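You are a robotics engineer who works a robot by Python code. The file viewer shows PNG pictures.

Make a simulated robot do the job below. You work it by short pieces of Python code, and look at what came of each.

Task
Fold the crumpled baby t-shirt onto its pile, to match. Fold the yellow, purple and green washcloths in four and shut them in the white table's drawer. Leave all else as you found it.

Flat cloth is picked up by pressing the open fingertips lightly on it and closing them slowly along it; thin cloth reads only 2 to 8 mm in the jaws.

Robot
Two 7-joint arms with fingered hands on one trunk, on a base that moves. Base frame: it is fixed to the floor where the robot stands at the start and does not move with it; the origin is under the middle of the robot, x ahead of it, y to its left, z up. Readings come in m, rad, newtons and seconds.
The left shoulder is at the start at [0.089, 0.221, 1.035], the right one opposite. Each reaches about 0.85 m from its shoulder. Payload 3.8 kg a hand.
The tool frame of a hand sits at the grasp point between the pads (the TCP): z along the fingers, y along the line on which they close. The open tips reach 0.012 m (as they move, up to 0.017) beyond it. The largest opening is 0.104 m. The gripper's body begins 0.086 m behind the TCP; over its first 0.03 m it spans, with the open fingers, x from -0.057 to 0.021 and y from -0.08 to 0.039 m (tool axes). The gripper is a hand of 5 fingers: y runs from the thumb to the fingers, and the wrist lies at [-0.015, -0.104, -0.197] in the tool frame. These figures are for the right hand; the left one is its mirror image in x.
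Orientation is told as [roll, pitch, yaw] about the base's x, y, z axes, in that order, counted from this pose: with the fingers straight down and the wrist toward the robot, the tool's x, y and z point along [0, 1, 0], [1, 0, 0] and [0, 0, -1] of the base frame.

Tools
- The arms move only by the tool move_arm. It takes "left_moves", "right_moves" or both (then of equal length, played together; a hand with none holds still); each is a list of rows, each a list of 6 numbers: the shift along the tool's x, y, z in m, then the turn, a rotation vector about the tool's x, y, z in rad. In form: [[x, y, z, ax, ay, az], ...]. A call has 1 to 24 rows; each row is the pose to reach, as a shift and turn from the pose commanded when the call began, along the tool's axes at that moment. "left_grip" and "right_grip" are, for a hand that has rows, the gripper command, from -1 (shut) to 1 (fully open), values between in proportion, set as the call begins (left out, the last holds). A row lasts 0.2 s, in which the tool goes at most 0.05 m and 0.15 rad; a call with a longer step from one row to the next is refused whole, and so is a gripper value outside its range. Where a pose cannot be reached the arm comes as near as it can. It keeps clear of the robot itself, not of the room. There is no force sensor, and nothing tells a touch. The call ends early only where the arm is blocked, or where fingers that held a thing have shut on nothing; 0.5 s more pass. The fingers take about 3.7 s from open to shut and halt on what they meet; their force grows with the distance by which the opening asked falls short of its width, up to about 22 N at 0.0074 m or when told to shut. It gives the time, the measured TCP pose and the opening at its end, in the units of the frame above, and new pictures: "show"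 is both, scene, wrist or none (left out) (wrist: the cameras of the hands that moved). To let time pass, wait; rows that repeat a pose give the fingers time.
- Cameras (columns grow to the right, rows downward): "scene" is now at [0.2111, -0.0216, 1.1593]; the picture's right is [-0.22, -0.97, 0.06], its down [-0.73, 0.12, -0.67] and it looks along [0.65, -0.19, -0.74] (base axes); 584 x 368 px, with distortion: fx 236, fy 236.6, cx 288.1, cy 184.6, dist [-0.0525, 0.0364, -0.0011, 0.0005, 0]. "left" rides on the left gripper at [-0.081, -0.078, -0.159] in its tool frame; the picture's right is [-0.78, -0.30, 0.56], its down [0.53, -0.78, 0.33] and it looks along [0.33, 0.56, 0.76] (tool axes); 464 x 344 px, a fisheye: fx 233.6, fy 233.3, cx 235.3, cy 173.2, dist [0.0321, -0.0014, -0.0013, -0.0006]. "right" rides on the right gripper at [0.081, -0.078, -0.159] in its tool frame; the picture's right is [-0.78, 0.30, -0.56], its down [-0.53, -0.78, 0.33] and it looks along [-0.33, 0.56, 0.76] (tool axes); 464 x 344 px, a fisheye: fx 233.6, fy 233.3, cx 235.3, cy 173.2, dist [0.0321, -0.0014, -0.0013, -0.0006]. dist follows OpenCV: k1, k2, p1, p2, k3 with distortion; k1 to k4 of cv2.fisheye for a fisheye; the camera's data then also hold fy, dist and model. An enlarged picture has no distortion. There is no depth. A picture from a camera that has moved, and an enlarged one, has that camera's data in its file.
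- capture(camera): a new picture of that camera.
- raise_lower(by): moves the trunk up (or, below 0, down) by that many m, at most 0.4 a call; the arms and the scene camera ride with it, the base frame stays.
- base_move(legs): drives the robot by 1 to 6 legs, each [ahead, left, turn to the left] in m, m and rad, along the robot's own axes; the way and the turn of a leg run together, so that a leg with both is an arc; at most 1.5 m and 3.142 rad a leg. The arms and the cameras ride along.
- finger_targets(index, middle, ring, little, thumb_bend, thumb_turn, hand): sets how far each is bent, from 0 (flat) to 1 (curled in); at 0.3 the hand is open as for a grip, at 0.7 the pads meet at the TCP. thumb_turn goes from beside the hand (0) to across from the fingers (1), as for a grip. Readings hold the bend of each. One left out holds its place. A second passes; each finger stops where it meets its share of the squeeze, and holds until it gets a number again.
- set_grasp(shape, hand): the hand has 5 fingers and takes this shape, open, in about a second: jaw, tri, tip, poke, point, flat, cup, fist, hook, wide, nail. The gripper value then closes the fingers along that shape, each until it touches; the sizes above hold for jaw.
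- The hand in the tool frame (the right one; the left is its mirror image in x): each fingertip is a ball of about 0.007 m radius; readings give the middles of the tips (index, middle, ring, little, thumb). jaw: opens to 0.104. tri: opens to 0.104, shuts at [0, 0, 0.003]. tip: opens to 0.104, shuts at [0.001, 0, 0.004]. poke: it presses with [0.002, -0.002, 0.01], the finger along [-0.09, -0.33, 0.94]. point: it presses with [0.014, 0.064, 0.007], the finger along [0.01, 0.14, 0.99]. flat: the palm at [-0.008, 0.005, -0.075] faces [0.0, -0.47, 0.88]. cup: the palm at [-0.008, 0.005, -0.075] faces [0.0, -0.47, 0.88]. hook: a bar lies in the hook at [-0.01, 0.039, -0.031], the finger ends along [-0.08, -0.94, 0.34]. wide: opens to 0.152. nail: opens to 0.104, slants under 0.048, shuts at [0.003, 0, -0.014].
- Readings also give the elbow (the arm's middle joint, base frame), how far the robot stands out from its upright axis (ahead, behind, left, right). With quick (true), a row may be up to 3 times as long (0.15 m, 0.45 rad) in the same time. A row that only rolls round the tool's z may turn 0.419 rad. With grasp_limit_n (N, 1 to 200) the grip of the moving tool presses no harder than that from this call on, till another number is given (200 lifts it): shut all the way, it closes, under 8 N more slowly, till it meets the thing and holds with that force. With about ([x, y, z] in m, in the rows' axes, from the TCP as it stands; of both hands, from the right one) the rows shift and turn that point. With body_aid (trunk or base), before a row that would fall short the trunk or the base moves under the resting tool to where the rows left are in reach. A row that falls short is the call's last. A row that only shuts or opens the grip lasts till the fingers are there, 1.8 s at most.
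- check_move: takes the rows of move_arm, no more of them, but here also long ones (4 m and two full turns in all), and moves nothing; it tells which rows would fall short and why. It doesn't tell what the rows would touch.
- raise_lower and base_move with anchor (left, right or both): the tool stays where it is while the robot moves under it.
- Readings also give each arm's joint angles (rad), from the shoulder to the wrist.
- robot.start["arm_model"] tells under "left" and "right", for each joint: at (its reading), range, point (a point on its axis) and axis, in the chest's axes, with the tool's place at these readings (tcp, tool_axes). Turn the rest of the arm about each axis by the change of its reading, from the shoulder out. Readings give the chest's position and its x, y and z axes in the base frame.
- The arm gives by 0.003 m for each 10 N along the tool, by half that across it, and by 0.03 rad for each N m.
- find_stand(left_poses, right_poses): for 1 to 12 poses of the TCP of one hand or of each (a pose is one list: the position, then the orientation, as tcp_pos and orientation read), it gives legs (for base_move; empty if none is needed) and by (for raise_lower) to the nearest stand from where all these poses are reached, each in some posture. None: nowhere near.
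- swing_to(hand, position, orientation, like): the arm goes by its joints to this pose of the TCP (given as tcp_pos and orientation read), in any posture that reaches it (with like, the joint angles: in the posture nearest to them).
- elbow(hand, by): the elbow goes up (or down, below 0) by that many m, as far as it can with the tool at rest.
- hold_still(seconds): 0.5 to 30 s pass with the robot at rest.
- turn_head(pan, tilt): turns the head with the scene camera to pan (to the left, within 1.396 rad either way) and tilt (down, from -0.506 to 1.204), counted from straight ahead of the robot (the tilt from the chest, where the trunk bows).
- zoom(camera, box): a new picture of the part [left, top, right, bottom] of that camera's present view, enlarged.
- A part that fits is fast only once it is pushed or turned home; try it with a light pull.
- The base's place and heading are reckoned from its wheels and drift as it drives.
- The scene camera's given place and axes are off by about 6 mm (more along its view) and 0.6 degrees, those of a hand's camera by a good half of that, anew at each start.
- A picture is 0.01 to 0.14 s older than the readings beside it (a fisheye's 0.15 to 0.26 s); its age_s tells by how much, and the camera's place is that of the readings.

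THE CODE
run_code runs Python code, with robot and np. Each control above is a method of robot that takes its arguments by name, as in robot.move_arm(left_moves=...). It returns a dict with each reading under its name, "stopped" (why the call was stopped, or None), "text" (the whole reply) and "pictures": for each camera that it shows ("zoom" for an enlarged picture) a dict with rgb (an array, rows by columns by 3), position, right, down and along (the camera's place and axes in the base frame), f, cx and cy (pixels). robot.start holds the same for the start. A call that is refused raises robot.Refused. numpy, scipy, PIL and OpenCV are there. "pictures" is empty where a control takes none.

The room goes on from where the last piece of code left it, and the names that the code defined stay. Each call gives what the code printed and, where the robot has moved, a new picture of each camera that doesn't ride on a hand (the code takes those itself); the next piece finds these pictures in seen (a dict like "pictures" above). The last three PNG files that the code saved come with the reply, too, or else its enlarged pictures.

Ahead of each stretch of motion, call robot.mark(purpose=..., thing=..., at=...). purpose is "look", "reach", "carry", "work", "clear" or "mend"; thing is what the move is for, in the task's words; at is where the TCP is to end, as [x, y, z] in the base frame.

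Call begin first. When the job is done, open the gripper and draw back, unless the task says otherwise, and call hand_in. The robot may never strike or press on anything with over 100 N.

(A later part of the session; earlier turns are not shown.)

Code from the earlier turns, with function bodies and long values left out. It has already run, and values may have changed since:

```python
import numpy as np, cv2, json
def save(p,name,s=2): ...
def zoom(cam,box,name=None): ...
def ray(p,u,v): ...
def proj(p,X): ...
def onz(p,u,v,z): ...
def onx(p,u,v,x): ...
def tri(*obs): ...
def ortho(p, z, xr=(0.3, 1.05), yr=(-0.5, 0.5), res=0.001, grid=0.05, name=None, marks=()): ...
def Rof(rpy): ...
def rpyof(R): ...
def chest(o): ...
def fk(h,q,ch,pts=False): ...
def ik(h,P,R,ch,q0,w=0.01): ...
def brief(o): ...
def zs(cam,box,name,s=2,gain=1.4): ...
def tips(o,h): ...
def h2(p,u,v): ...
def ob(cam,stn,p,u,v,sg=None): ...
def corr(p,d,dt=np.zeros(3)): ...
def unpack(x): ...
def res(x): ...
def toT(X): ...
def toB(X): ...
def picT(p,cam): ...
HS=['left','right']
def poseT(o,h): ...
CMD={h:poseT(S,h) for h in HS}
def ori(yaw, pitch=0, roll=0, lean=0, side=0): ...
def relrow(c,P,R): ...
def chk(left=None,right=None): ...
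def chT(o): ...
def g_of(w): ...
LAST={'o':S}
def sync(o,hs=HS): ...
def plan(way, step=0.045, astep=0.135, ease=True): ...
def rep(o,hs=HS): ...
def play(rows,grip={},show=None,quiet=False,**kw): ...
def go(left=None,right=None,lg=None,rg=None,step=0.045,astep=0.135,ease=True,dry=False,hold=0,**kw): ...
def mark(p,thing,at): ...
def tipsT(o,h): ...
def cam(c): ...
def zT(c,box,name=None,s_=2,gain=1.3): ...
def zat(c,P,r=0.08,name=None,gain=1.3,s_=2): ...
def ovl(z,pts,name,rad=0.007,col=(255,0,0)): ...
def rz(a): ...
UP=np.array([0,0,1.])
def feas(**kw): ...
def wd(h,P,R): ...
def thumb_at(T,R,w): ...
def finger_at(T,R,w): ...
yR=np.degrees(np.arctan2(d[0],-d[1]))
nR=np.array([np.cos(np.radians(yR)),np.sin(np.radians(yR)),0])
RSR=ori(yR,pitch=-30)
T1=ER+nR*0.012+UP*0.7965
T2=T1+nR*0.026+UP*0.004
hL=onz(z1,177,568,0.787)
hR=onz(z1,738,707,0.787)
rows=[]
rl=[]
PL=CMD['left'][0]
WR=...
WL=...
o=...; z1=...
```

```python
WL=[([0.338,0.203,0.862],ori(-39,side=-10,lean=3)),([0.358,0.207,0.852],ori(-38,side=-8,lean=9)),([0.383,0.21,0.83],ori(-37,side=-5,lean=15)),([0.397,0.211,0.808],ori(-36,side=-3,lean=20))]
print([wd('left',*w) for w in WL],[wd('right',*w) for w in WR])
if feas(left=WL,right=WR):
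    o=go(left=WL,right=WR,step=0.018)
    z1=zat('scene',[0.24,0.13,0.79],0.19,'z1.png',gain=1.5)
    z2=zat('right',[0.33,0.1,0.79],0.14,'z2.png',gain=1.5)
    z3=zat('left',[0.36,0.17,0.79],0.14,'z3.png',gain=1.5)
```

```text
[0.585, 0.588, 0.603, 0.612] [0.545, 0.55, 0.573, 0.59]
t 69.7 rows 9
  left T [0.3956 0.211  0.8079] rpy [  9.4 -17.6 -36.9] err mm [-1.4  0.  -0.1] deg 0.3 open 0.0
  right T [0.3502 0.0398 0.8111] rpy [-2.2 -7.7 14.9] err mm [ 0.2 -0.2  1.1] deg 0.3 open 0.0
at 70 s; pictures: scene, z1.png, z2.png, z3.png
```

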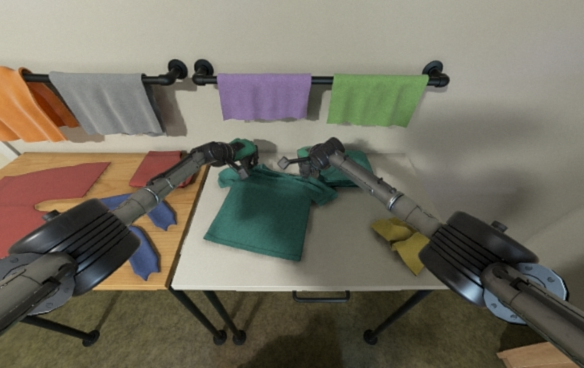

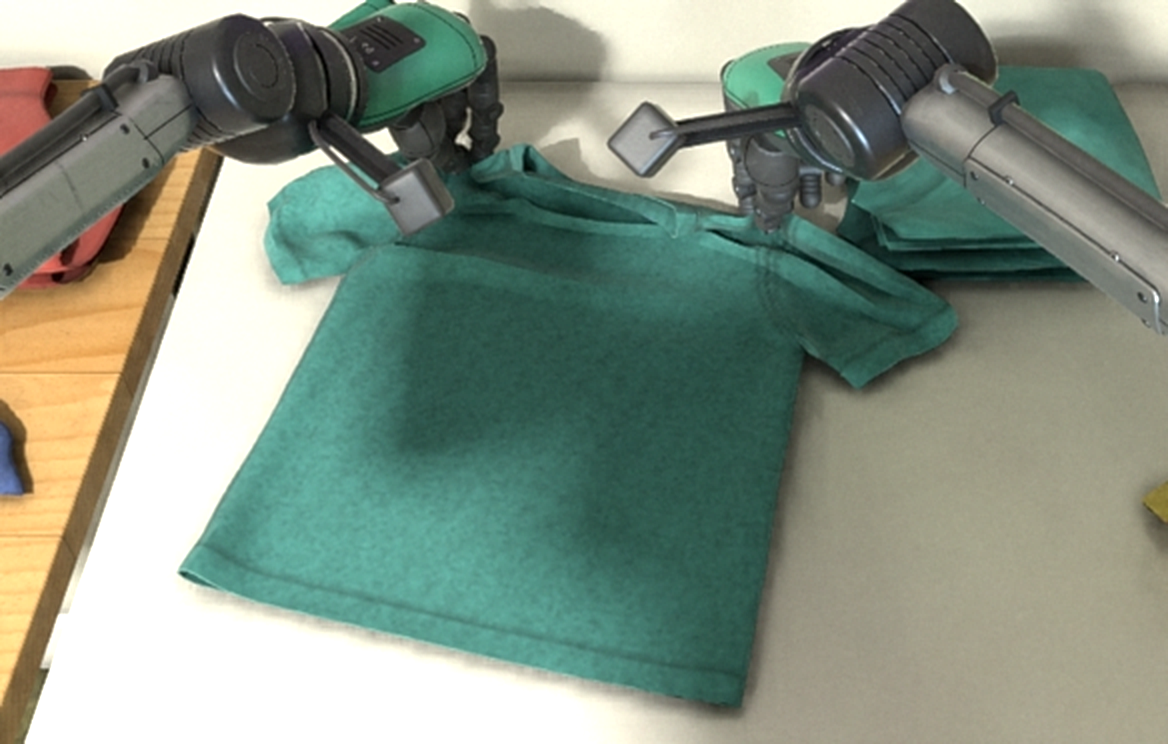

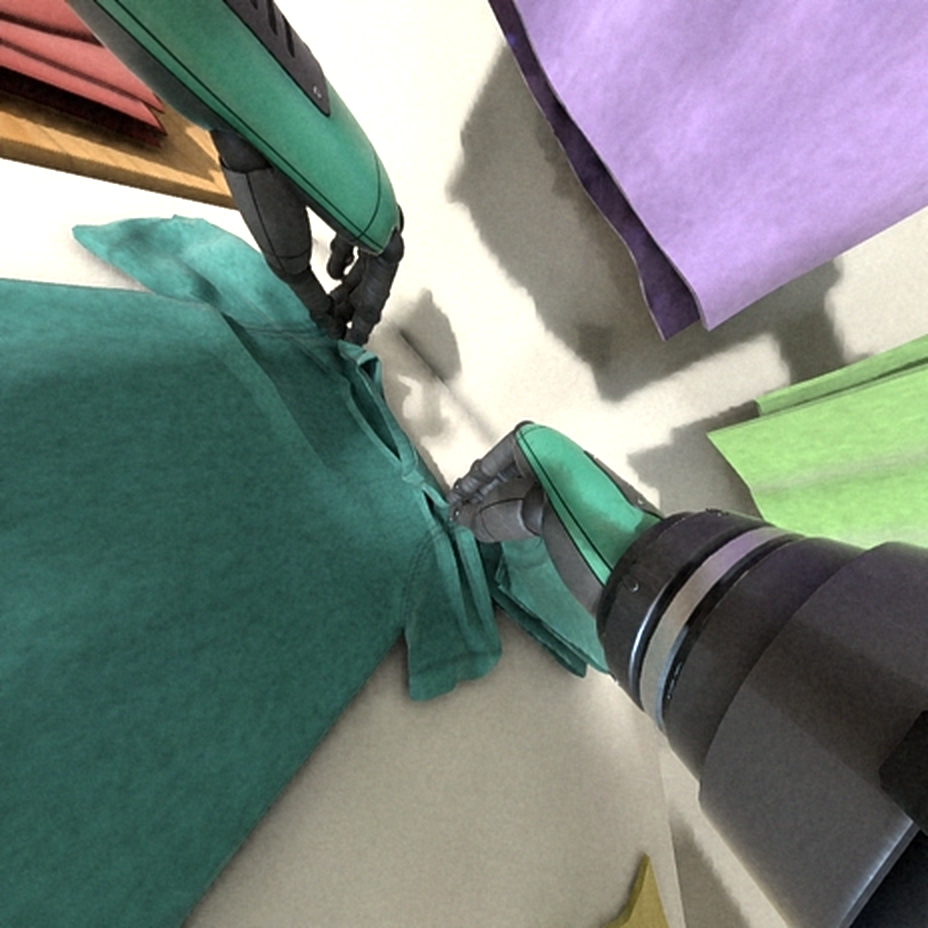

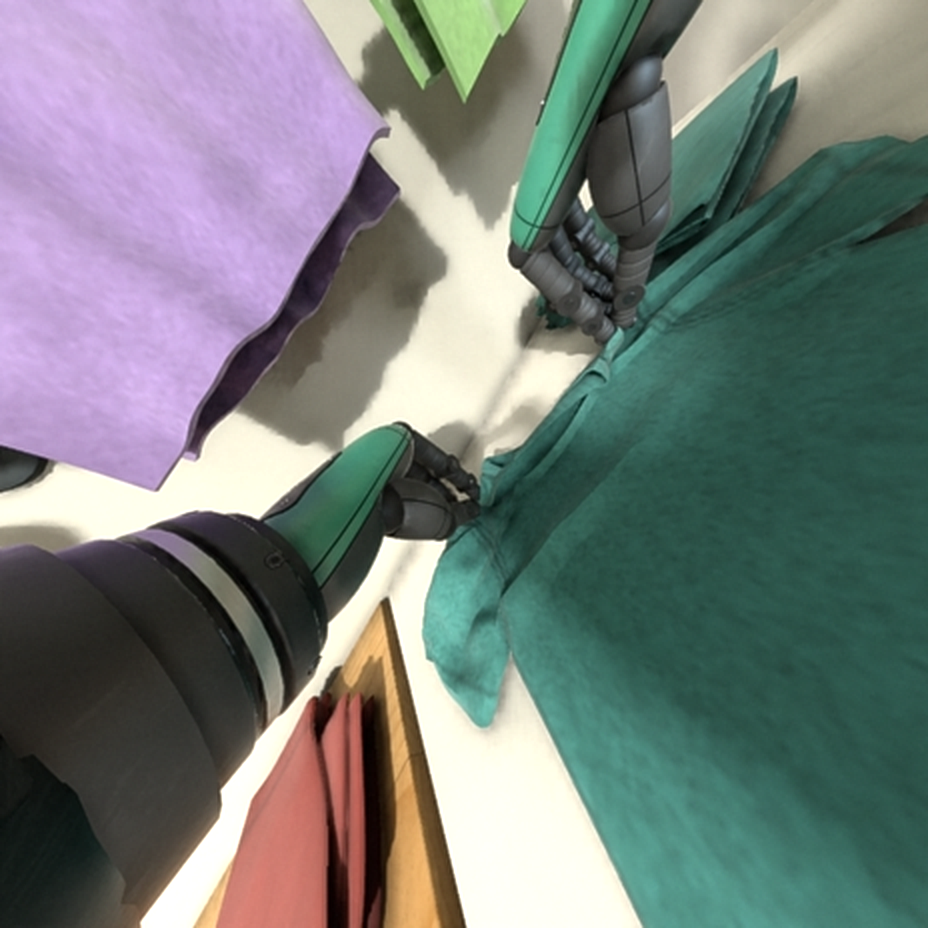

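```python
def release(hs,w=0.035,hold=2,rise=0.035,then=None,step=0.04,shift={}):
    rows={}; CM=dict(CMD)
    for h in hs:
        P,R=CMD[h]; d=np.array(shift.get(h,[0,0,0]),float)
        rows[h]=[(P,R)]*hold+[(P+UP*rise*f+d*g,R) for f,g in ((0.12,0.4),(0.45,0.8),(1,1))]; CMD[h]=rows[h][-1]
    if then:
        for h in then:
            if h not in rows: rows[h]=[CMD[h]]*(hold+3)
        r2=plan(then,step,ease=False)
        n=len(r2[list(r2)[0]])
        for h in rows: rows[h]+= r2[h] if h in r2 else [rows[h][-1]]*n
    CMD.update(CM)
    return play(rows,{h:(w[h] if isinstance(w,dict) else w) for h in hs})
mark('clear','baby t-shirt',[0.22,0.33,0.9])
o=release(HS,0.04,then={'left':[([0.33,0.25,0.88],ori(-42,lean=8)),([0.22,0.33,0.90],ori(-55))],'right':[([0.30,0.01,0.885],ori(25)),([0.24,-0.04,0.90],ori(45))]})
z1=zat('scene',[0.22,0.14,0.79],0.2,'z1.png',gain=1.4)
_=ortho(z1,0.788,xr=(0.0,0.46),yr=(-0.14,0.38),res=0.0005,grid=0.02,name='o0.png')
```

```text
t 73.4 rows 11
  left T [0.2184 0.3298 0.8999] rpy [  0.    0.2 -54.8] err mm [-1.6 -0.2 -0.1] deg 0.3 open 0.0402
  right T [ 0.2391 -0.0398  0.9003] rpy [ 0.  -0.4 44.9] err mm [-0.9  0.2  0.3] deg 0.4 open 0.0398
at 73 s; pictures: scene, z1.png, o0.png
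```

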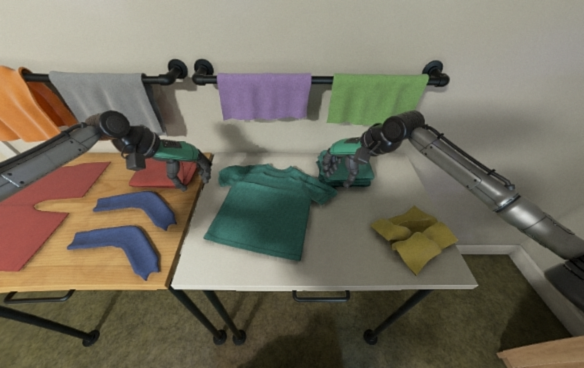

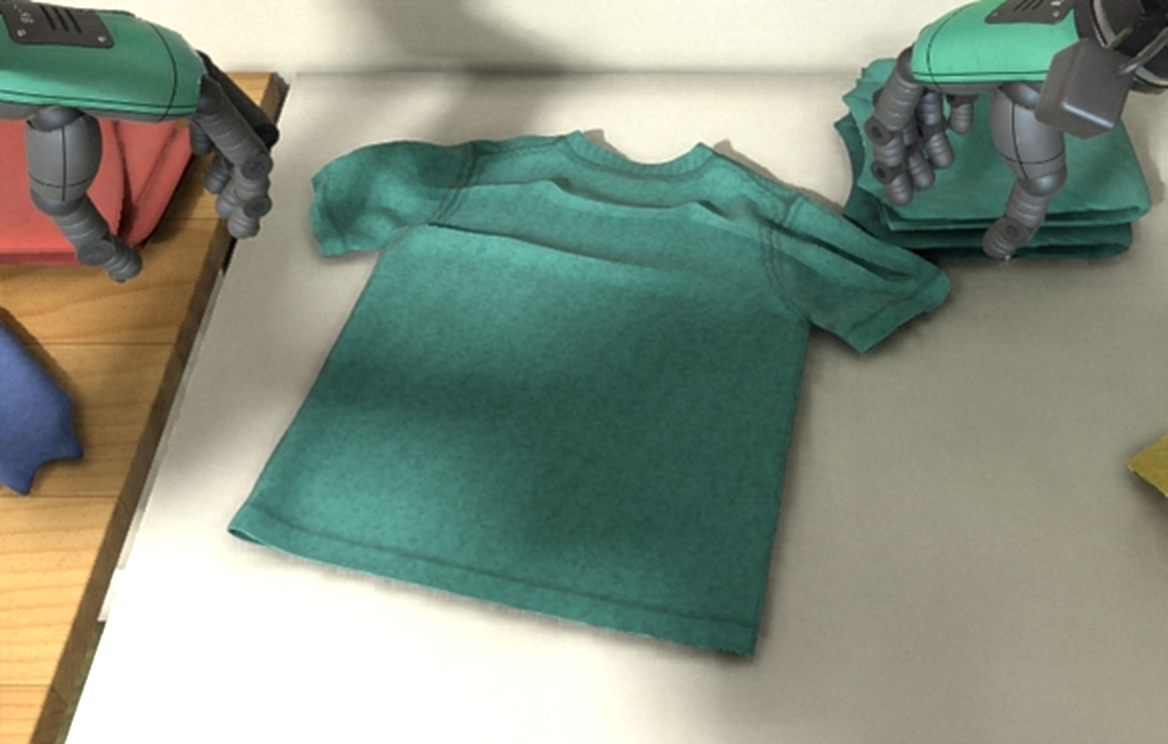

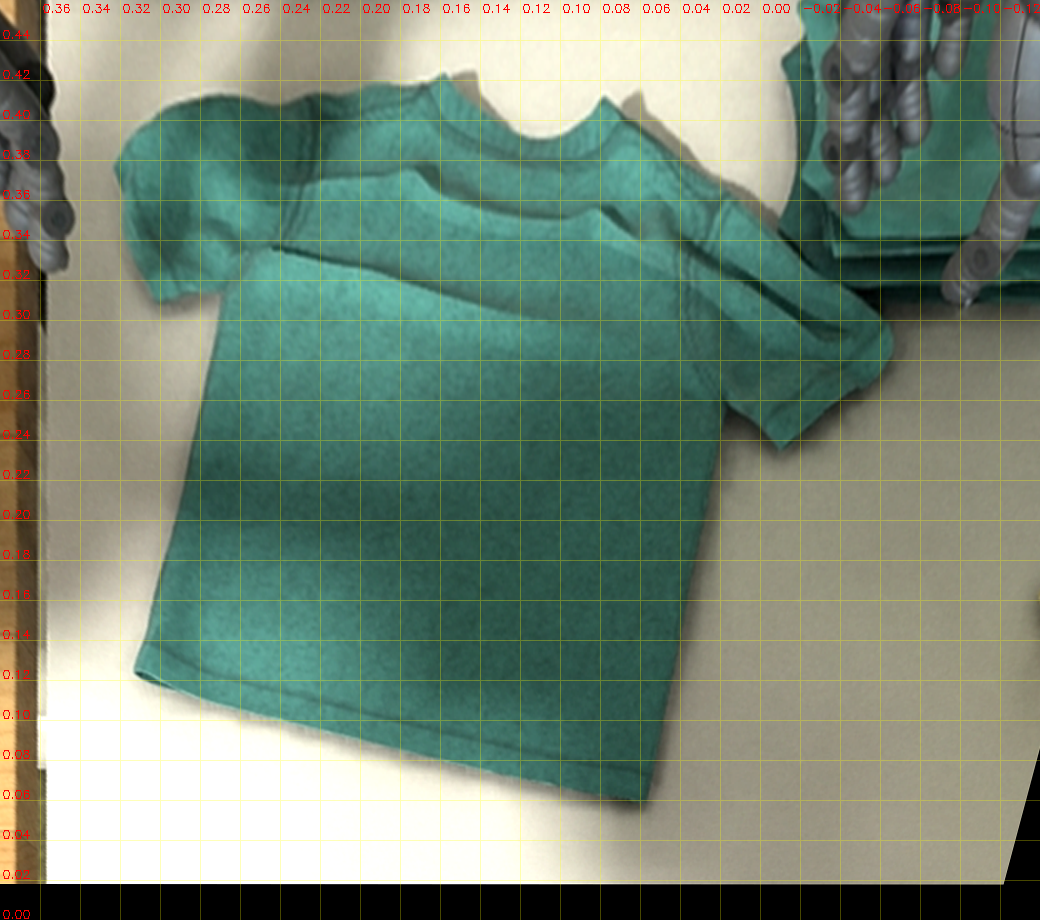

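```python
def dirv(deg): return np.array([np.cos(np.radians(deg)),np.sin(np.radians(deg)),0])
ZB={'left':0.7905,'right':0.793}   # told height of a tip's middle when it touches the bare table
def pinch_plan(h,E,yaw,inner,d_in=0.03,d_out=0.012,layers=2,press=0.0015,roll=0,tilt=None):
    # E: point on the cloth's edge; closing line along yaw; inner: 'thumb' or 'fingers'
    y=dirv(yaw); w=d_in+d_out-0.015; th=0.0016*layers
    t=np.degrees(np.arctan2(th,d_in+d_out)) if tilt is None else tilt
    R=ori(yaw,pitch=(t if inner=='thumb' else -t),roll=roll)
    I=np.array([E[0],E[1],0])+(-y if inner=='thumb' else y)*d_in+UP*(ZB[h]+th-press+abs(np.sin(np.radians(roll)))*0.004)
    f=thumb_at if inner=='thumb' else finger_at
    n=int(np.ceil(w/0.0056))
    close=[(f(I,R,max(0,w-0.0056*i)),R) for i in range(1,n+3)]
    return dict(w=w,R=R,start=f(I,R,w),close=close,I=I)
sg=-11.6; a_=dirv(sg); l_=dirv(sg+90)
pl=pinch_plan('left',np.array([0.057,0.057,0])+a_*0.02,-102,'thumb')
print(pl['start'],pl['w'],pl['R'][:,1])
WL=[([0.12,0.16,0.87],ori(-90)),(pl['start']+UP*0.025,pl['R'])]
mark('reach','baby t-shirt',pl['start'])
if feas(left=WL+[(pl['start'],pl['R']),(pl['start']-a_*0.04,pl['R'])]):
    o=go(left=WL,lg=pl['w'])
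    z3=zat('left',pl['start'],0.06,'z3.png'); tp=tipsT(o,'left'); ovl(z3,tp[[0,1,2,4]]-[0,0,0.025],'z3.png')
    print(tp)
```

```text
[0.0784 0.0616 0.7936] 0.026999999999999996 [-0.2073 -0.9753 -0.076 ]
t 75.7 rows 9
  left T [0.0772 0.0622 0.8183] rpy [   0.     4.4 -102. ] err mm [-1.2  0.6 -0.3] deg 0.1 open 0.0281
[[0.0668 0.0444 0.8129]
 [0.0833 0.0399 0.8117]
 [0.0992 0.0349 0.8152]
 [0.1142 0.0292 0.8292]
 [0.0824 0.0845 0.8173]]
at 76 s; pictures: scene, z3.png
```

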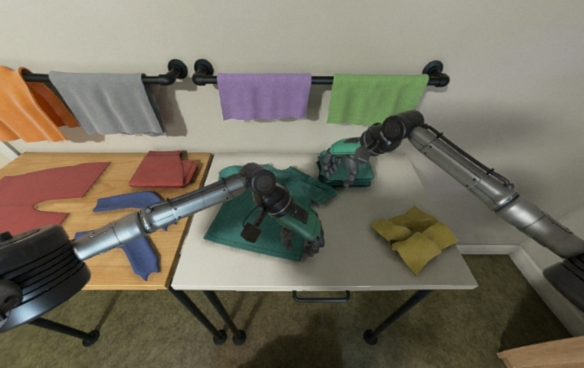

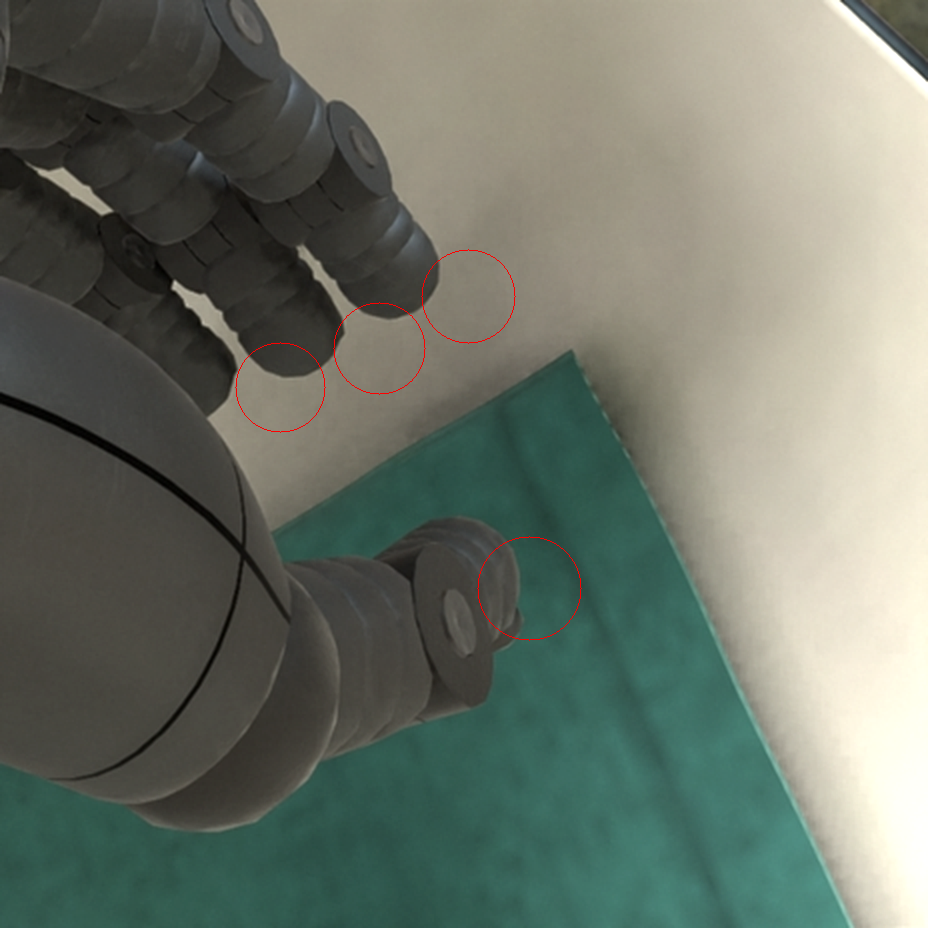

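```python
print(onz(z3,573,349,0.786))
pl=pinch_plan('left',np.array([0.057,0.057,0])+a_*0.018,-102,'thumb',press=0.0005)
o=go(left=[(pl['start'],pl['R'])],step=0.012); print(tipsT(o,'left'))
o=play({'left':pl['close']},{'left':0.0}); print(tipsT(o,'left'))
z3=zat('left',pl['start'],0.06,'z3.png',gain=1.6)
```

```text
[0.0595 0.0608 0.786 ]
t 76.8 rows 3
  left T [0.0754 0.0623 0.794 ] rpy [   0.     4.3 -102. ] err mm [-1.1  0.3 -0.6] deg 0.1 open 0.0281
[[0.065  0.0445 0.7886]
 [0.0815 0.04   0.7874]
 [0.0973 0.035  0.7909]
 [0.1124 0.0293 0.805 ]
 [0.0805 0.0845 0.7929]]
t 78.7 rows 7
  left T [0.0785 0.0761 0.7958] rpy [   0.     4.3 -102. ] err mm [-0.8  0.9  0.2] deg 0.1 open 0.0
[[0.0713 0.0755 0.7915]
 [0.0888 0.0707 0.7903]
 [0.1055 0.0703 0.7957]
 [0.1197 0.064  0.8074]
 [0.0785 0.0816 0.7924]]
at 79 s; pictures: scene, z3.png
```

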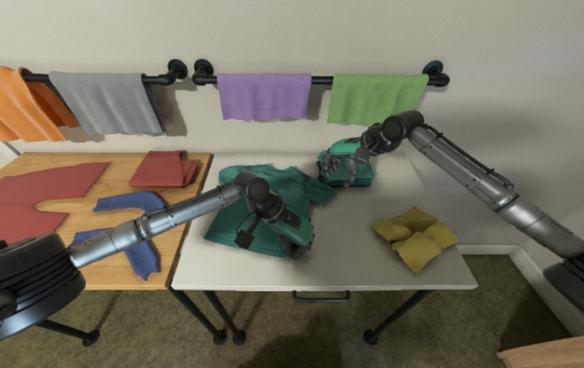

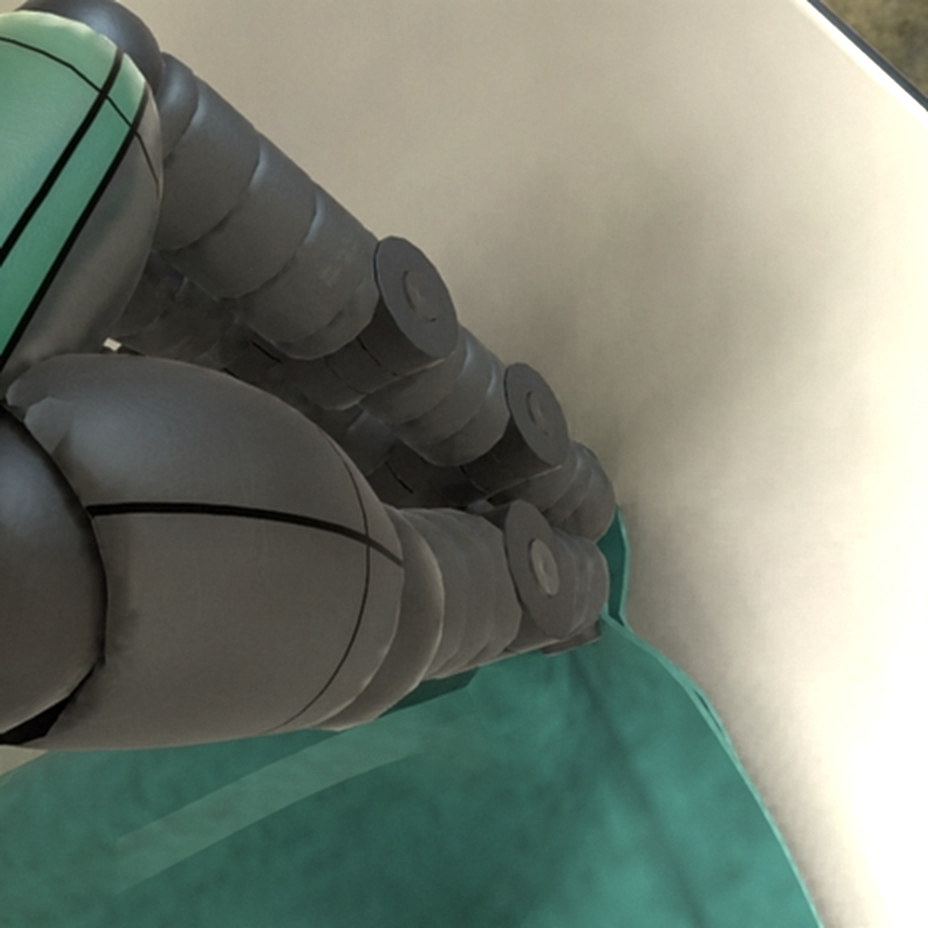

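```python
P,R=CMD['left']
mark('work','baby t-shirt',P+UP*0.02)
o=go(left=[(P+UP*0.02-a_*0.005,R)],step=0.01); print(o['left_fingertips'])
z3=zat('left',CMD['left'][0],0.06,'z3.png',gain=1.6)
z2=zat('right',CMD['left'][0],0.06,'z2.png',gain=1.6)
```

```text
t 79.8 rows 3
  left T [0.0738 0.0768 0.8152] rpy [   0.1    4.3 -101.9] err mm [-0.6  0.6 -0.4] deg 0.1 open 0.0
[[-0.0088, 0.0055, 0.0047], [0.0068, 0.002, 0.0058], [0.0276, 0.0, 0.0001], [0.0434, 0.0013, -0.0113], [-0.0017, 0.0001, 0.003]]
at 80 s; pictures: scene, z3.png, z2.png
```

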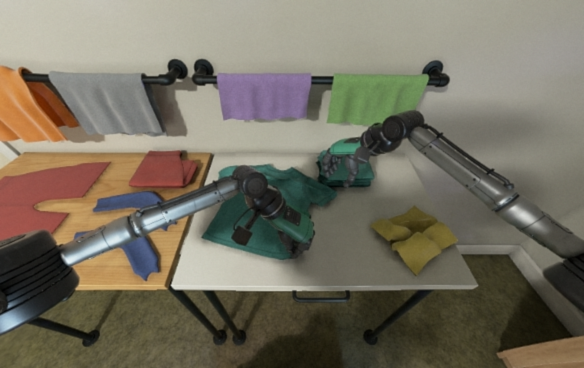

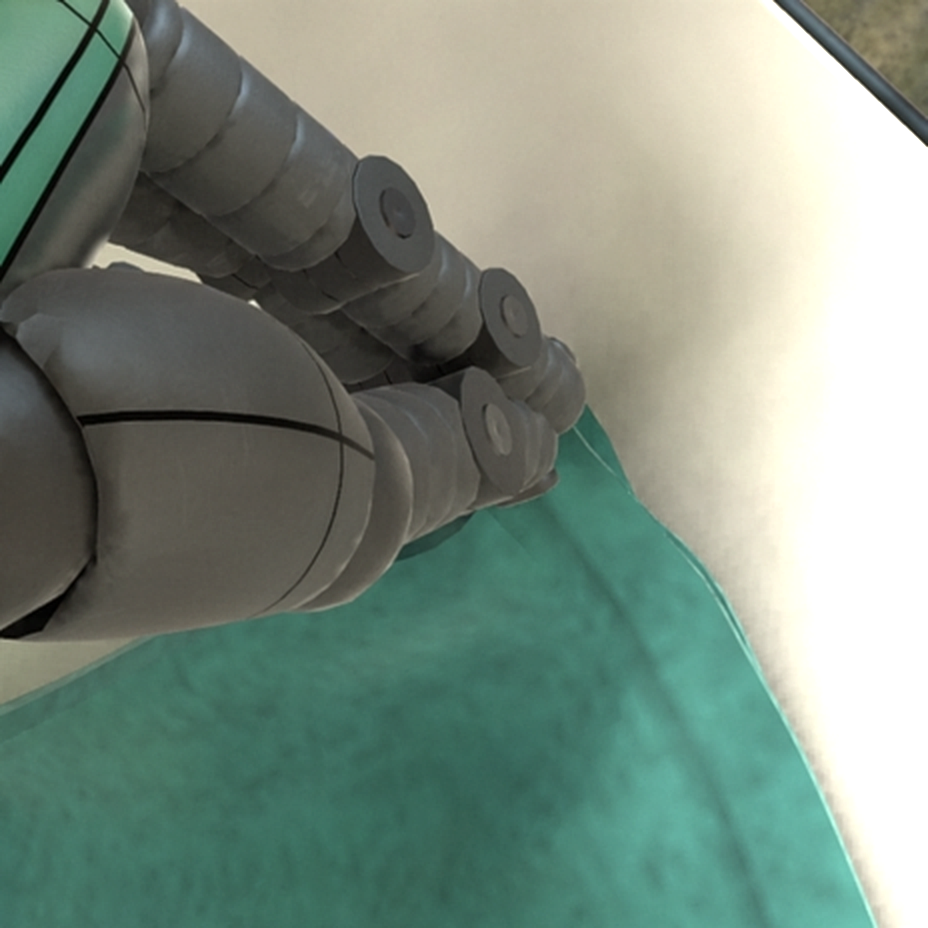

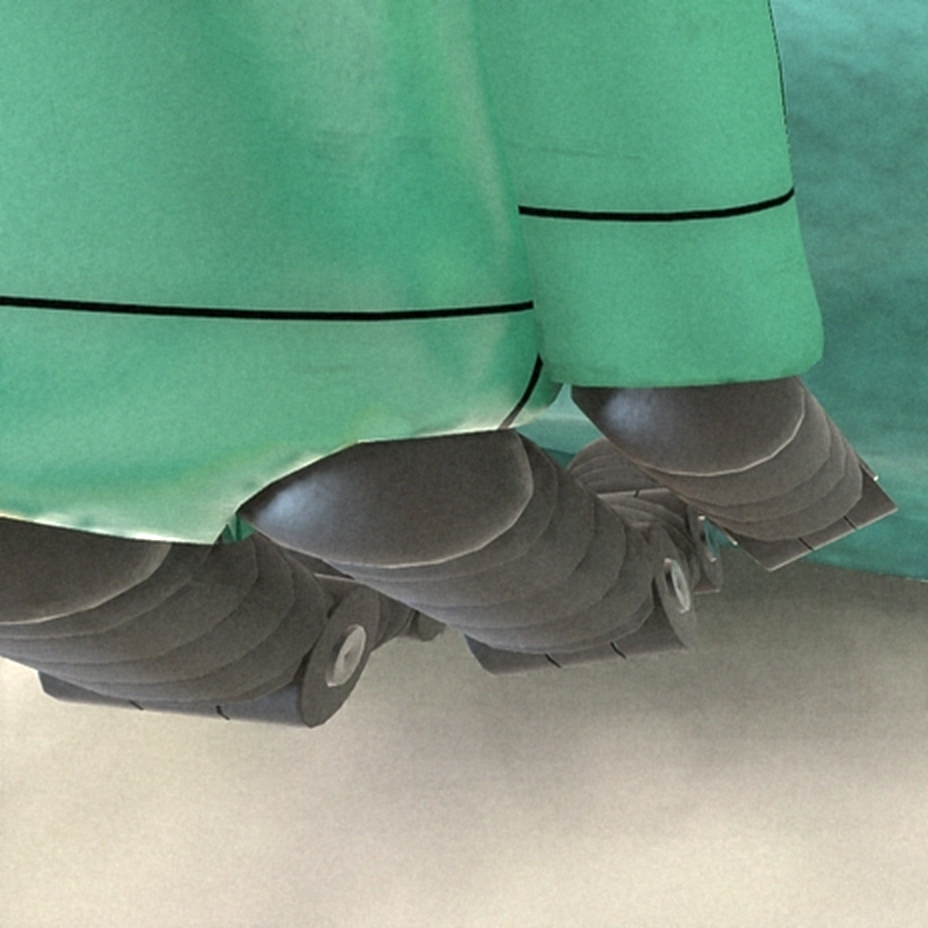

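```python
P,R=CMD['left']
mark('work','baby t-shirt',P+np.array([-0.036,0.0,-0.008]))
o=go(left=[(P+np.array([-0.036,0.0,-0.008]),R)],step=0.015); print(o['left_fingertips'])
z1=zat('scene',[0.2,0.14,0.79],0.2,'z1.png',gain=1.4)
_=ortho(z1,0.788,xr=(0.0,0.46),yr=(-0.14,0.38),res=0.0005,grid=0.02,name='o0.png')
z3=zat('left',CMD['left'][0],0.06,'z3.png',gain=1.6)
```

```text
t 81.1 rows 3
  left T [0.037  0.0766 0.8078] rpy [   0.     4.4 -101.9] err mm [-1.4  0.4  0.2] deg 0.1 open 0.0
[[-0.0088, 0.0055, 0.0047], [0.0068, 0.002, 0.0058], [0.0276, 0.0, 0.0001], [0.0434, 0.0013, -0.0113], [-0.0017, 0.0001, 0.003]]
at 81 s; pictures: scene, z1.png, o0.png, z3.png
```

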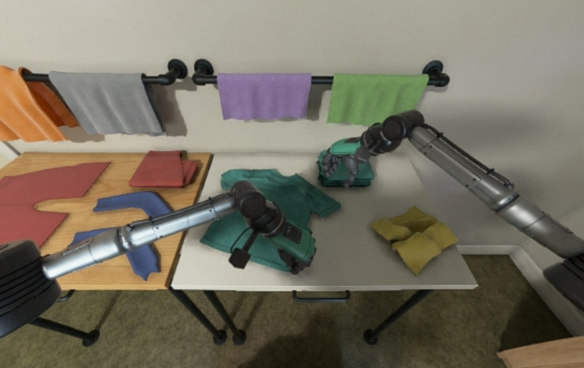

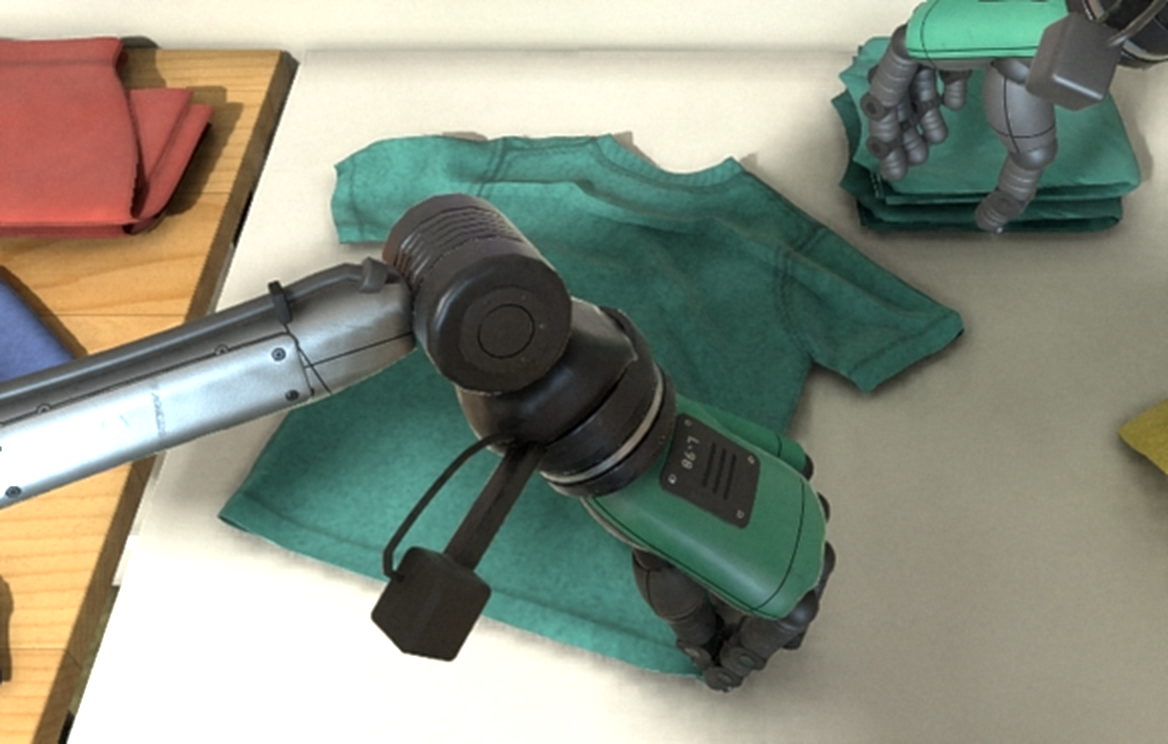

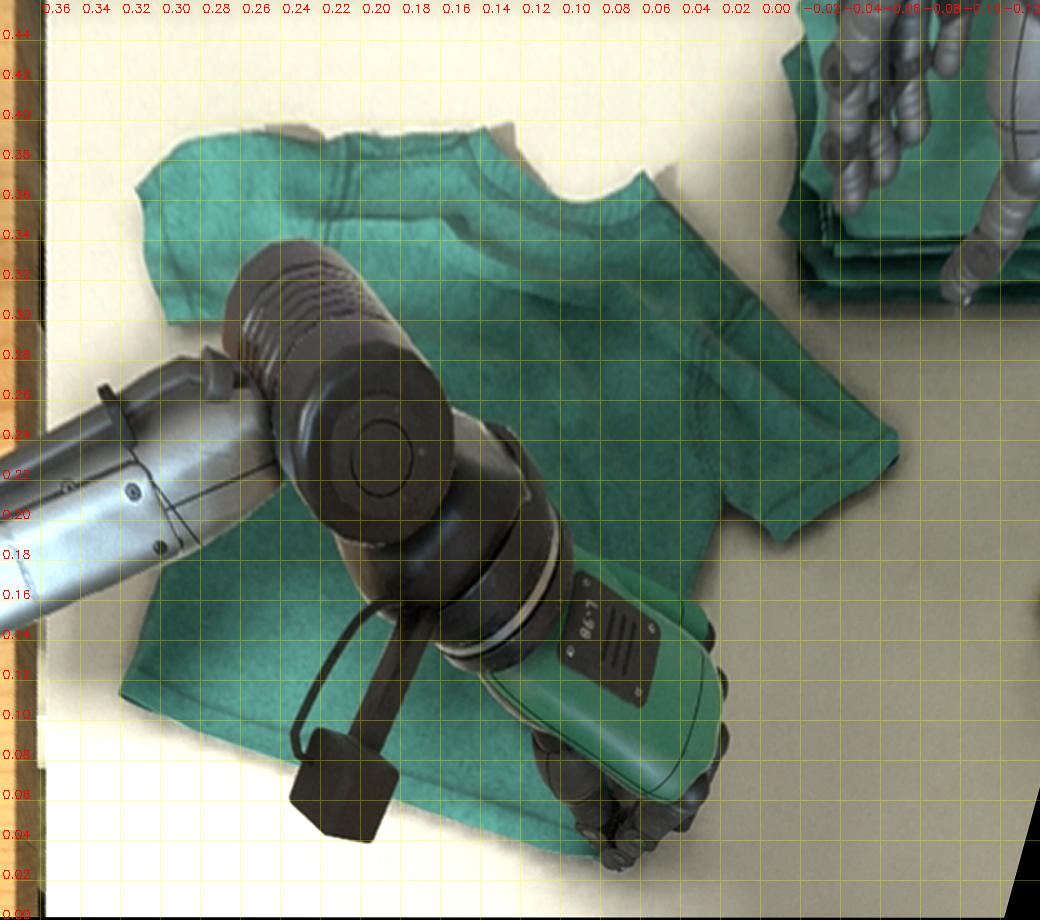

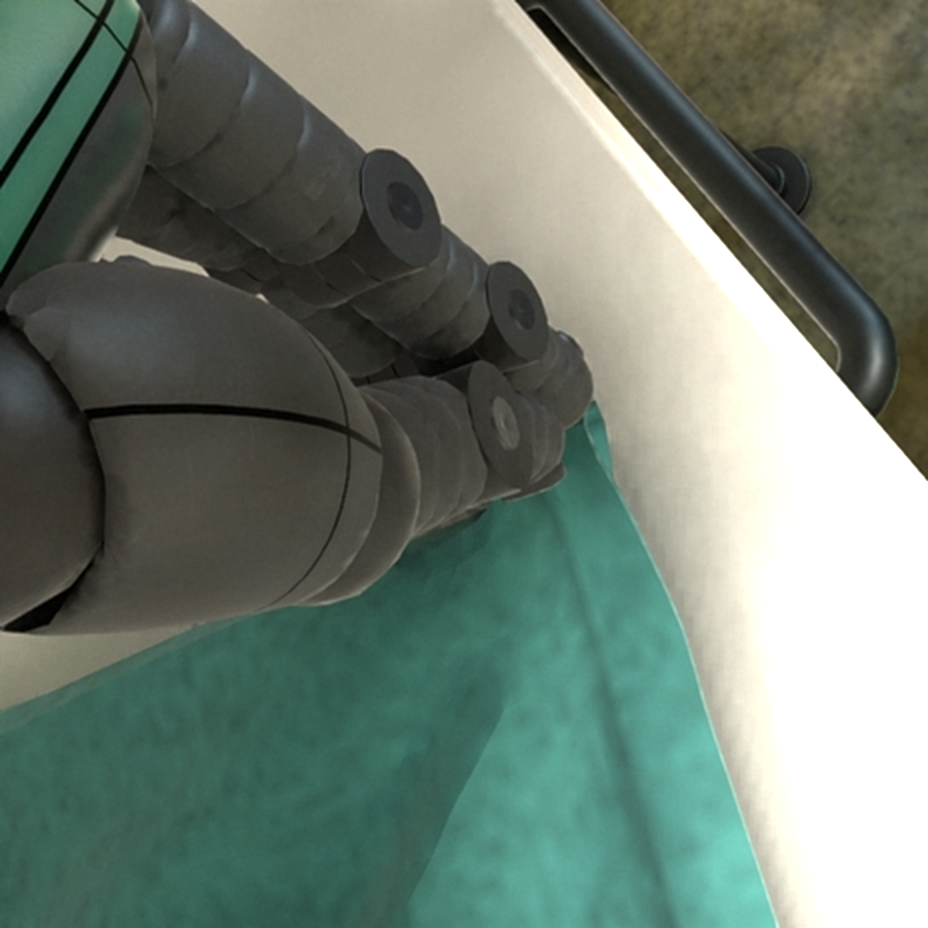

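```python
def seat(pls,want=0.0015,tries=2):
    # hands stand at pl['start']; go deeper if nothing is touched; returns the shift for the closing rows
    dz={h:0.0 for h in pls}
    for k in range(tries+1):
        e={h:poseT(LAST['o'],h)[0][2]-CMD[h][0][2] for h in pls}
        need=[h for h in pls if e[h]<0.0009]
        if not need or k==tries: break
        for h in need: dz[h]-=0.003
        play({h:[(pls[h]['start']+UP*dz[h],pls[h]['R'])] for h in need},quiet=True)
    for h in pls: dz[h]+=max(e[h],0)-want
    print('touch mm',{h:round(e[h]*1000,1) for h in pls},'shift',{h:round(dz[h]*1000,1) for h in pls}); return dz
def shut(pls,dz):
    n=max(len(p['close']) for p in pls.values())
    rows={h:[(w[0]+UP*dz[h],w[1]) for w in (p['close']+[p['close'][-1]]*n)[:n]] for h,p in pls.items()}
    o=play(rows,{h:0.0 for h in pls})
    for h in pls: print(h,np.array(o[h+'_fingertips'])[[0,1,4]].ravel())
    return o
pr=pinch_plan('right',[0.2195,-0.051],50,'fingers',press=0.003)
WR=[([0.225,-0.042,0.83],pr['R']),(pr['start']+UP*0.012,pr['R']),(pr['start'],pr['R'])]
mark('reach','baby t-shirt',pr['start'])
if feas(right=WR):
    o=go(right=WR,rg=pr['w'],step=0.02); print(tipsT(o,'right'))
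    dz=seat({'right':pr})
    z2=zat('right',pr['start'],0.06,'z2.png',gain=1.5)
```

```text
t 83.0 rows 7
  right T [ 0.225  -0.0438  0.7974] rpy [-0.1 -4.3 49.8] err mm [-0.1  0.5  1.8] deg 0.3 open 0.0267
[[ 0.2341 -0.0231  0.7947]
 [ 0.2479 -0.0347  0.795 ]
 [ 0.2596 -0.0459  0.7991]
 [ 0.2723 -0.0555  0.8115]
 [ 0.2105 -0.0604  0.7929]]
touch mm {'right': np.float64(1.8)} shift {'right': np.float64(0.3)}
at 83 s; pictures: scene, z2.png
```

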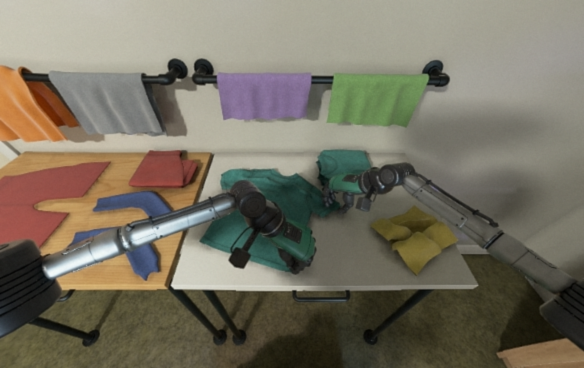

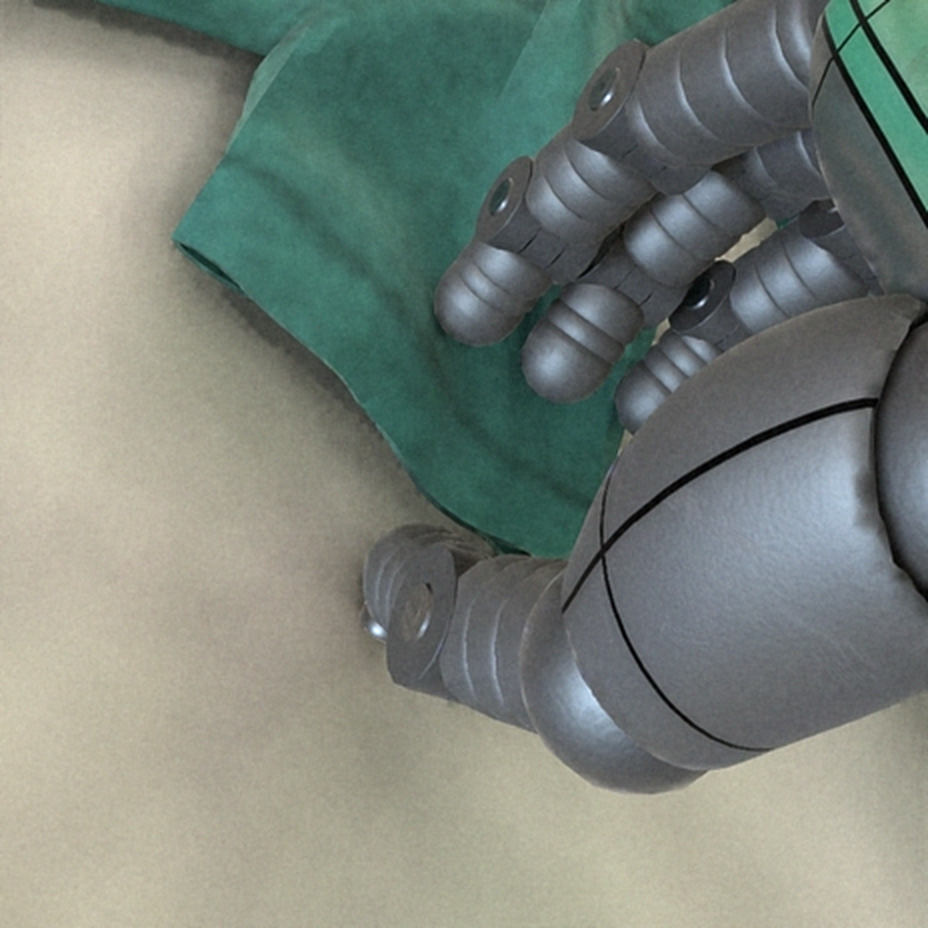

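```python
o=shut({'right':pr},dz)
pL=cam('left'); pR=cam('right'); save(pL,'l0.png'); save(pR,'r0.png')
print(pL['position'],pR['position'])
```

```text
t 84.9 rows 7
  right T [ 0.2335 -0.0343  0.7973] rpy [-0.1 -4.2 49.8] err mm [-0.3 -0.3  0.4] deg 0.3 open 0.0
right [ 0.0072  0.0026  0.0037 -0.0122  0.      0.0028 -0.0026  0.0013  0.0006]
[-0.0284  0.1586  0.9699] [ 0.1167 -0.0509  0.9468]
at 85 s; pictures: scene, l0.png, r0.png
```

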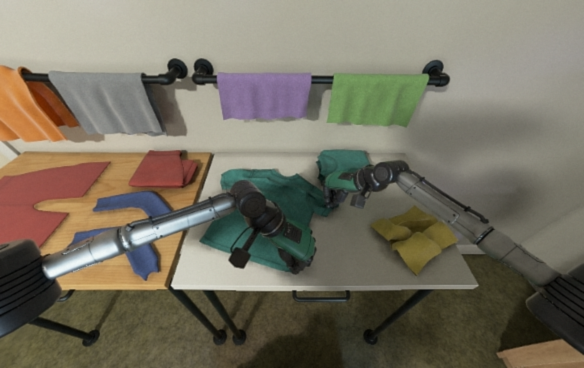

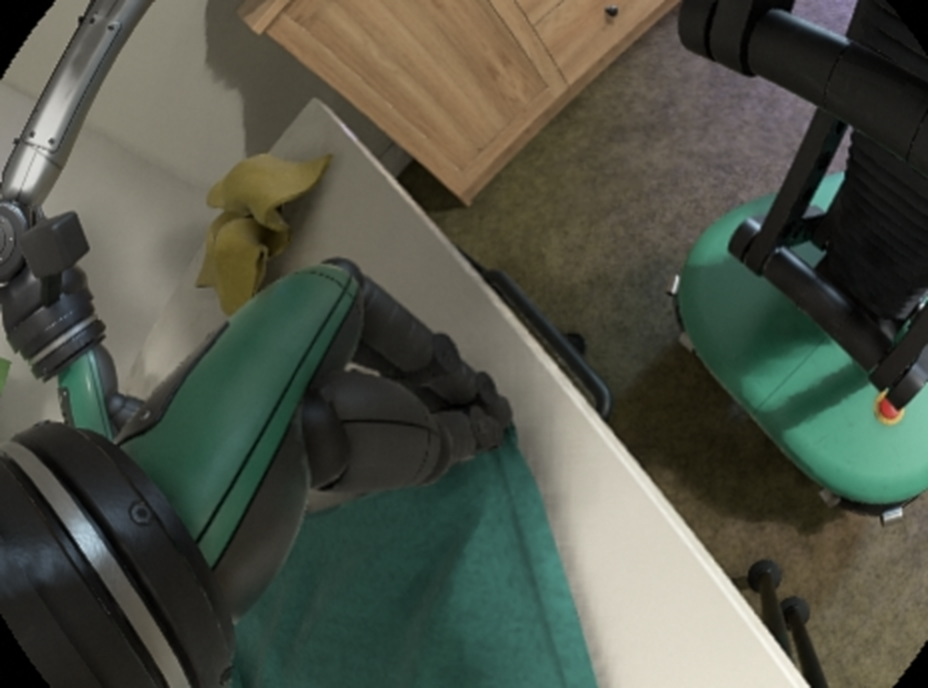

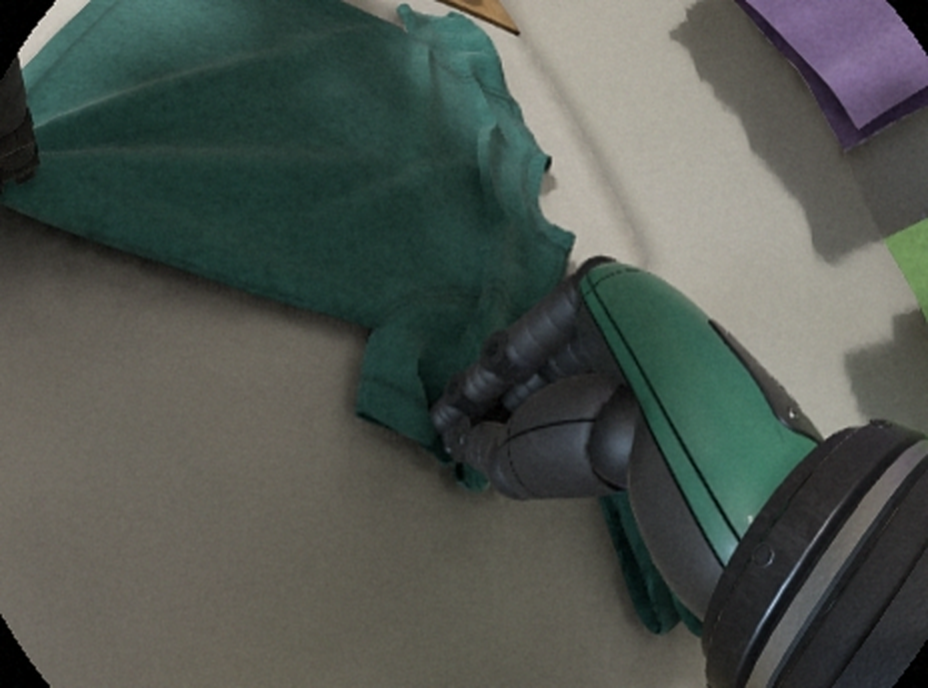

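```python
def ony(p,u,v,y):
    o_,d=ray(p,u,v); return o_+d*(y-o_[1])/d[1]
for y in [-0.02,-0.06,-0.1]:
    print(y,'knee front',ony(pL,690/2,55/2,y),'knee mid',ony(pL,705/2,15/2,y),'low joint',ony(pL,745/2,240/2,y))
print('knee front at centre',ony(pL,860/2,135/2,0.088),ony(pL,920/2,165/2,0.088))
for z_ in [0.1,0.2]: print([onz(pL,u/2,v/2,z_) for u,v in [(678,290),(740,410),(840,505),(900,510)]])
print('handle',tri((pL,603/2,410/2),(cam('scene'),295,298)),tri((pL,497/2,278/2),(cam('scene'),347,298)))
```

```text
-0.02 knee front [-0.1876 -0.02    0.7673] knee mid [-0.2088 -0.02    0.7842] low joint [-0.2122 -0.02    0.49  ]
-0.06 knee front [-0.2233 -0.06    0.7219] knee mid [-0.2492 -0.06    0.7426] low joint [-0.2534 -0.06    0.3825]
-0.1 knee front [-0.259  -0.1     0.6766] knee mid [-0.2896 -0.1     0.701 ] low joint [-0.2946 -0.1     0.275 ]
knee front at centre [-0.2022  0.088   0.7564] [-0.3843  0.088   0.548 ]
[array([-0.1924, -0.1929,  0.1   ]), array([-0.1139,  0.0577,  0.1   ]), array([-0.1363,  0.3034,  0.1   ]), array([-0.2104,  0.3876,  0.1   ])]
[array([-0.1735, -0.1525,  0.2   ]), array([-0.1041,  0.0693,  0.2   ]), array([-0.1239,  0.2868,  0.2   ]), array([-0.1895,  0.3613,  0.2   ])]
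handle (array([0.0049, 0.0686, 0.6875]), array([0.0008, 0.0008])) (array([ 0.0026, -0.0669,  0.6869]), array([0.0011, 0.0011]))
at 85 s; pictures: none, as the robot has not moved
```

```python
mark('work','baby t-shirt',CMD['right'][0])
o=robot.base_move(legs=[[0.075,0,0]],anchor='both'); LAST['o']=o; brief(o); rep(o)
```

```text
t 86.9 stopped None
  left [0.5036, 0.0489, 0.8071] [0.0, 0.075, -1.518] open 0.0 q [0.867, 0.675, -1.335, 2.007, 1.215, -1.073, -0.592]
  right [0.7217, -0.0074, 0.7974] [0.0, -0.075, 1.131] open 0.0 q [0.656, 0.782, -0.908, 1.696, 1.075, -0.806, -0.246]
  base [0.2095, -0.0183, 0.251] chest [0.2034, -0.0207, 1.2056] [0.9645, 0.2497, -0.0862] trunk [-0.277, 0.179]
  left T [0.0374 0.0768 0.8071] rpy [   0.     4.3 -102. ] err mm [-1.   0.6 -0.5] deg 0.1 open 0.0
  right T [ 0.2334 -0.034   0.7974] rpy [ 0.  -4.3 49.8] err mm [-0.3 -0.1  0.5] deg 0.2 open 0.0
at 87 s; pictures: scene
```

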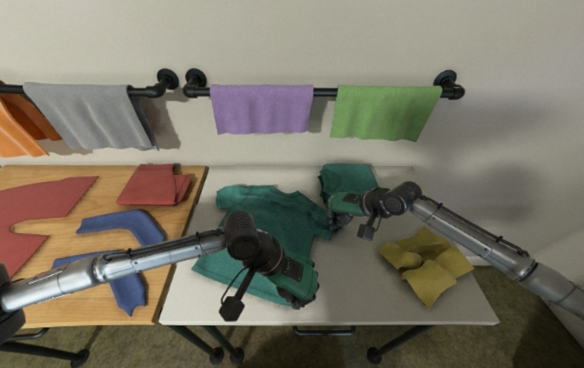

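```python
Hc=np.array([0.069,0.197,0]); sg=-17.5; a_=dirv(sg); l_=dirv(sg+90)
def st_(P): d=np.array(P)-Hc; return np.array([d@a_,d@l_,P[2]])
def XY(s_,t,z): return Hc+a_*s_+l_*t+UP*z
print(st_(CMD['left'][0]),st_(CMD['right'][0]))
sR0,tR0,_=st_(CMD['right'][0]); sL0,tL0,_=st_(CMD['left'][0])
def arcpt(t0,t1,z0,z1_,hh,th):
    f=(1-np.cos(np.radians(th)))/2; return t0+(t1-t0)*f, z0+(z1_-z0)*f+hh*np.sin(np.radians(th))
WL=[];WR=[]
for th in [25,55,90,125,150,180]:
    f=th/180
    t,z=arcpt(tR0,0.022,0.799,0.809,0.066,th); WR.append((XY(sR0,t,z),ori(50+35*f,pitch=-4+14*f,lean=12*f)))
    t,z=arcpt(tL0,-0.028,0.807,0.803,0.025,th); WL.append((XY(sL0+0.002*f,t,z),ori(-102-5*f,pitch=4-19*f)))
print([wd('right',*w) for w in WR],[wd('left',*w) for w in WL])
mark('work','baby t-shirt',WR[-1][0])
if feas(left=WL,right=WR):
    o=go(left=WL[:5],right=WR[:5],step=0.02)
    z1=zat('scene',[0.2,0.14,0.79],0.2,'z1.png',gain=1.4)
    z2=zat('right',[0.24,0.11,0.79],0.15,'z2.png',gain=1.5)
    z3=zat('left',[0.1,0.14,0.79],0.12,'z3.png',gain=1.5)
```

```text
[ 0.0071 -0.1244  0.8076] [ 0.2266 -0.1707  0.7969]
[0.451, 0.457, 0.483, 0.519, 0.545, 0.565] [0.382, 0.38, 0.384, 0.398, 0.411, 0.428]
t 90.6 rows 13
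  left T [0.0657 0.1618 0.8151] rpy [   0.1  -11.6 -106.3] err mm [-1.3  0.3 -0.7] deg 0.2 open 0.0
  right T [0.2883 0.1365 0.8413] rpy [-9.7  5.9 77.5] err mm [ 0.4 -1.1 -0. ] deg 0.6 open 0.0
at 91 s; pictures: scene, z1.png, z2.png, z3.png
```

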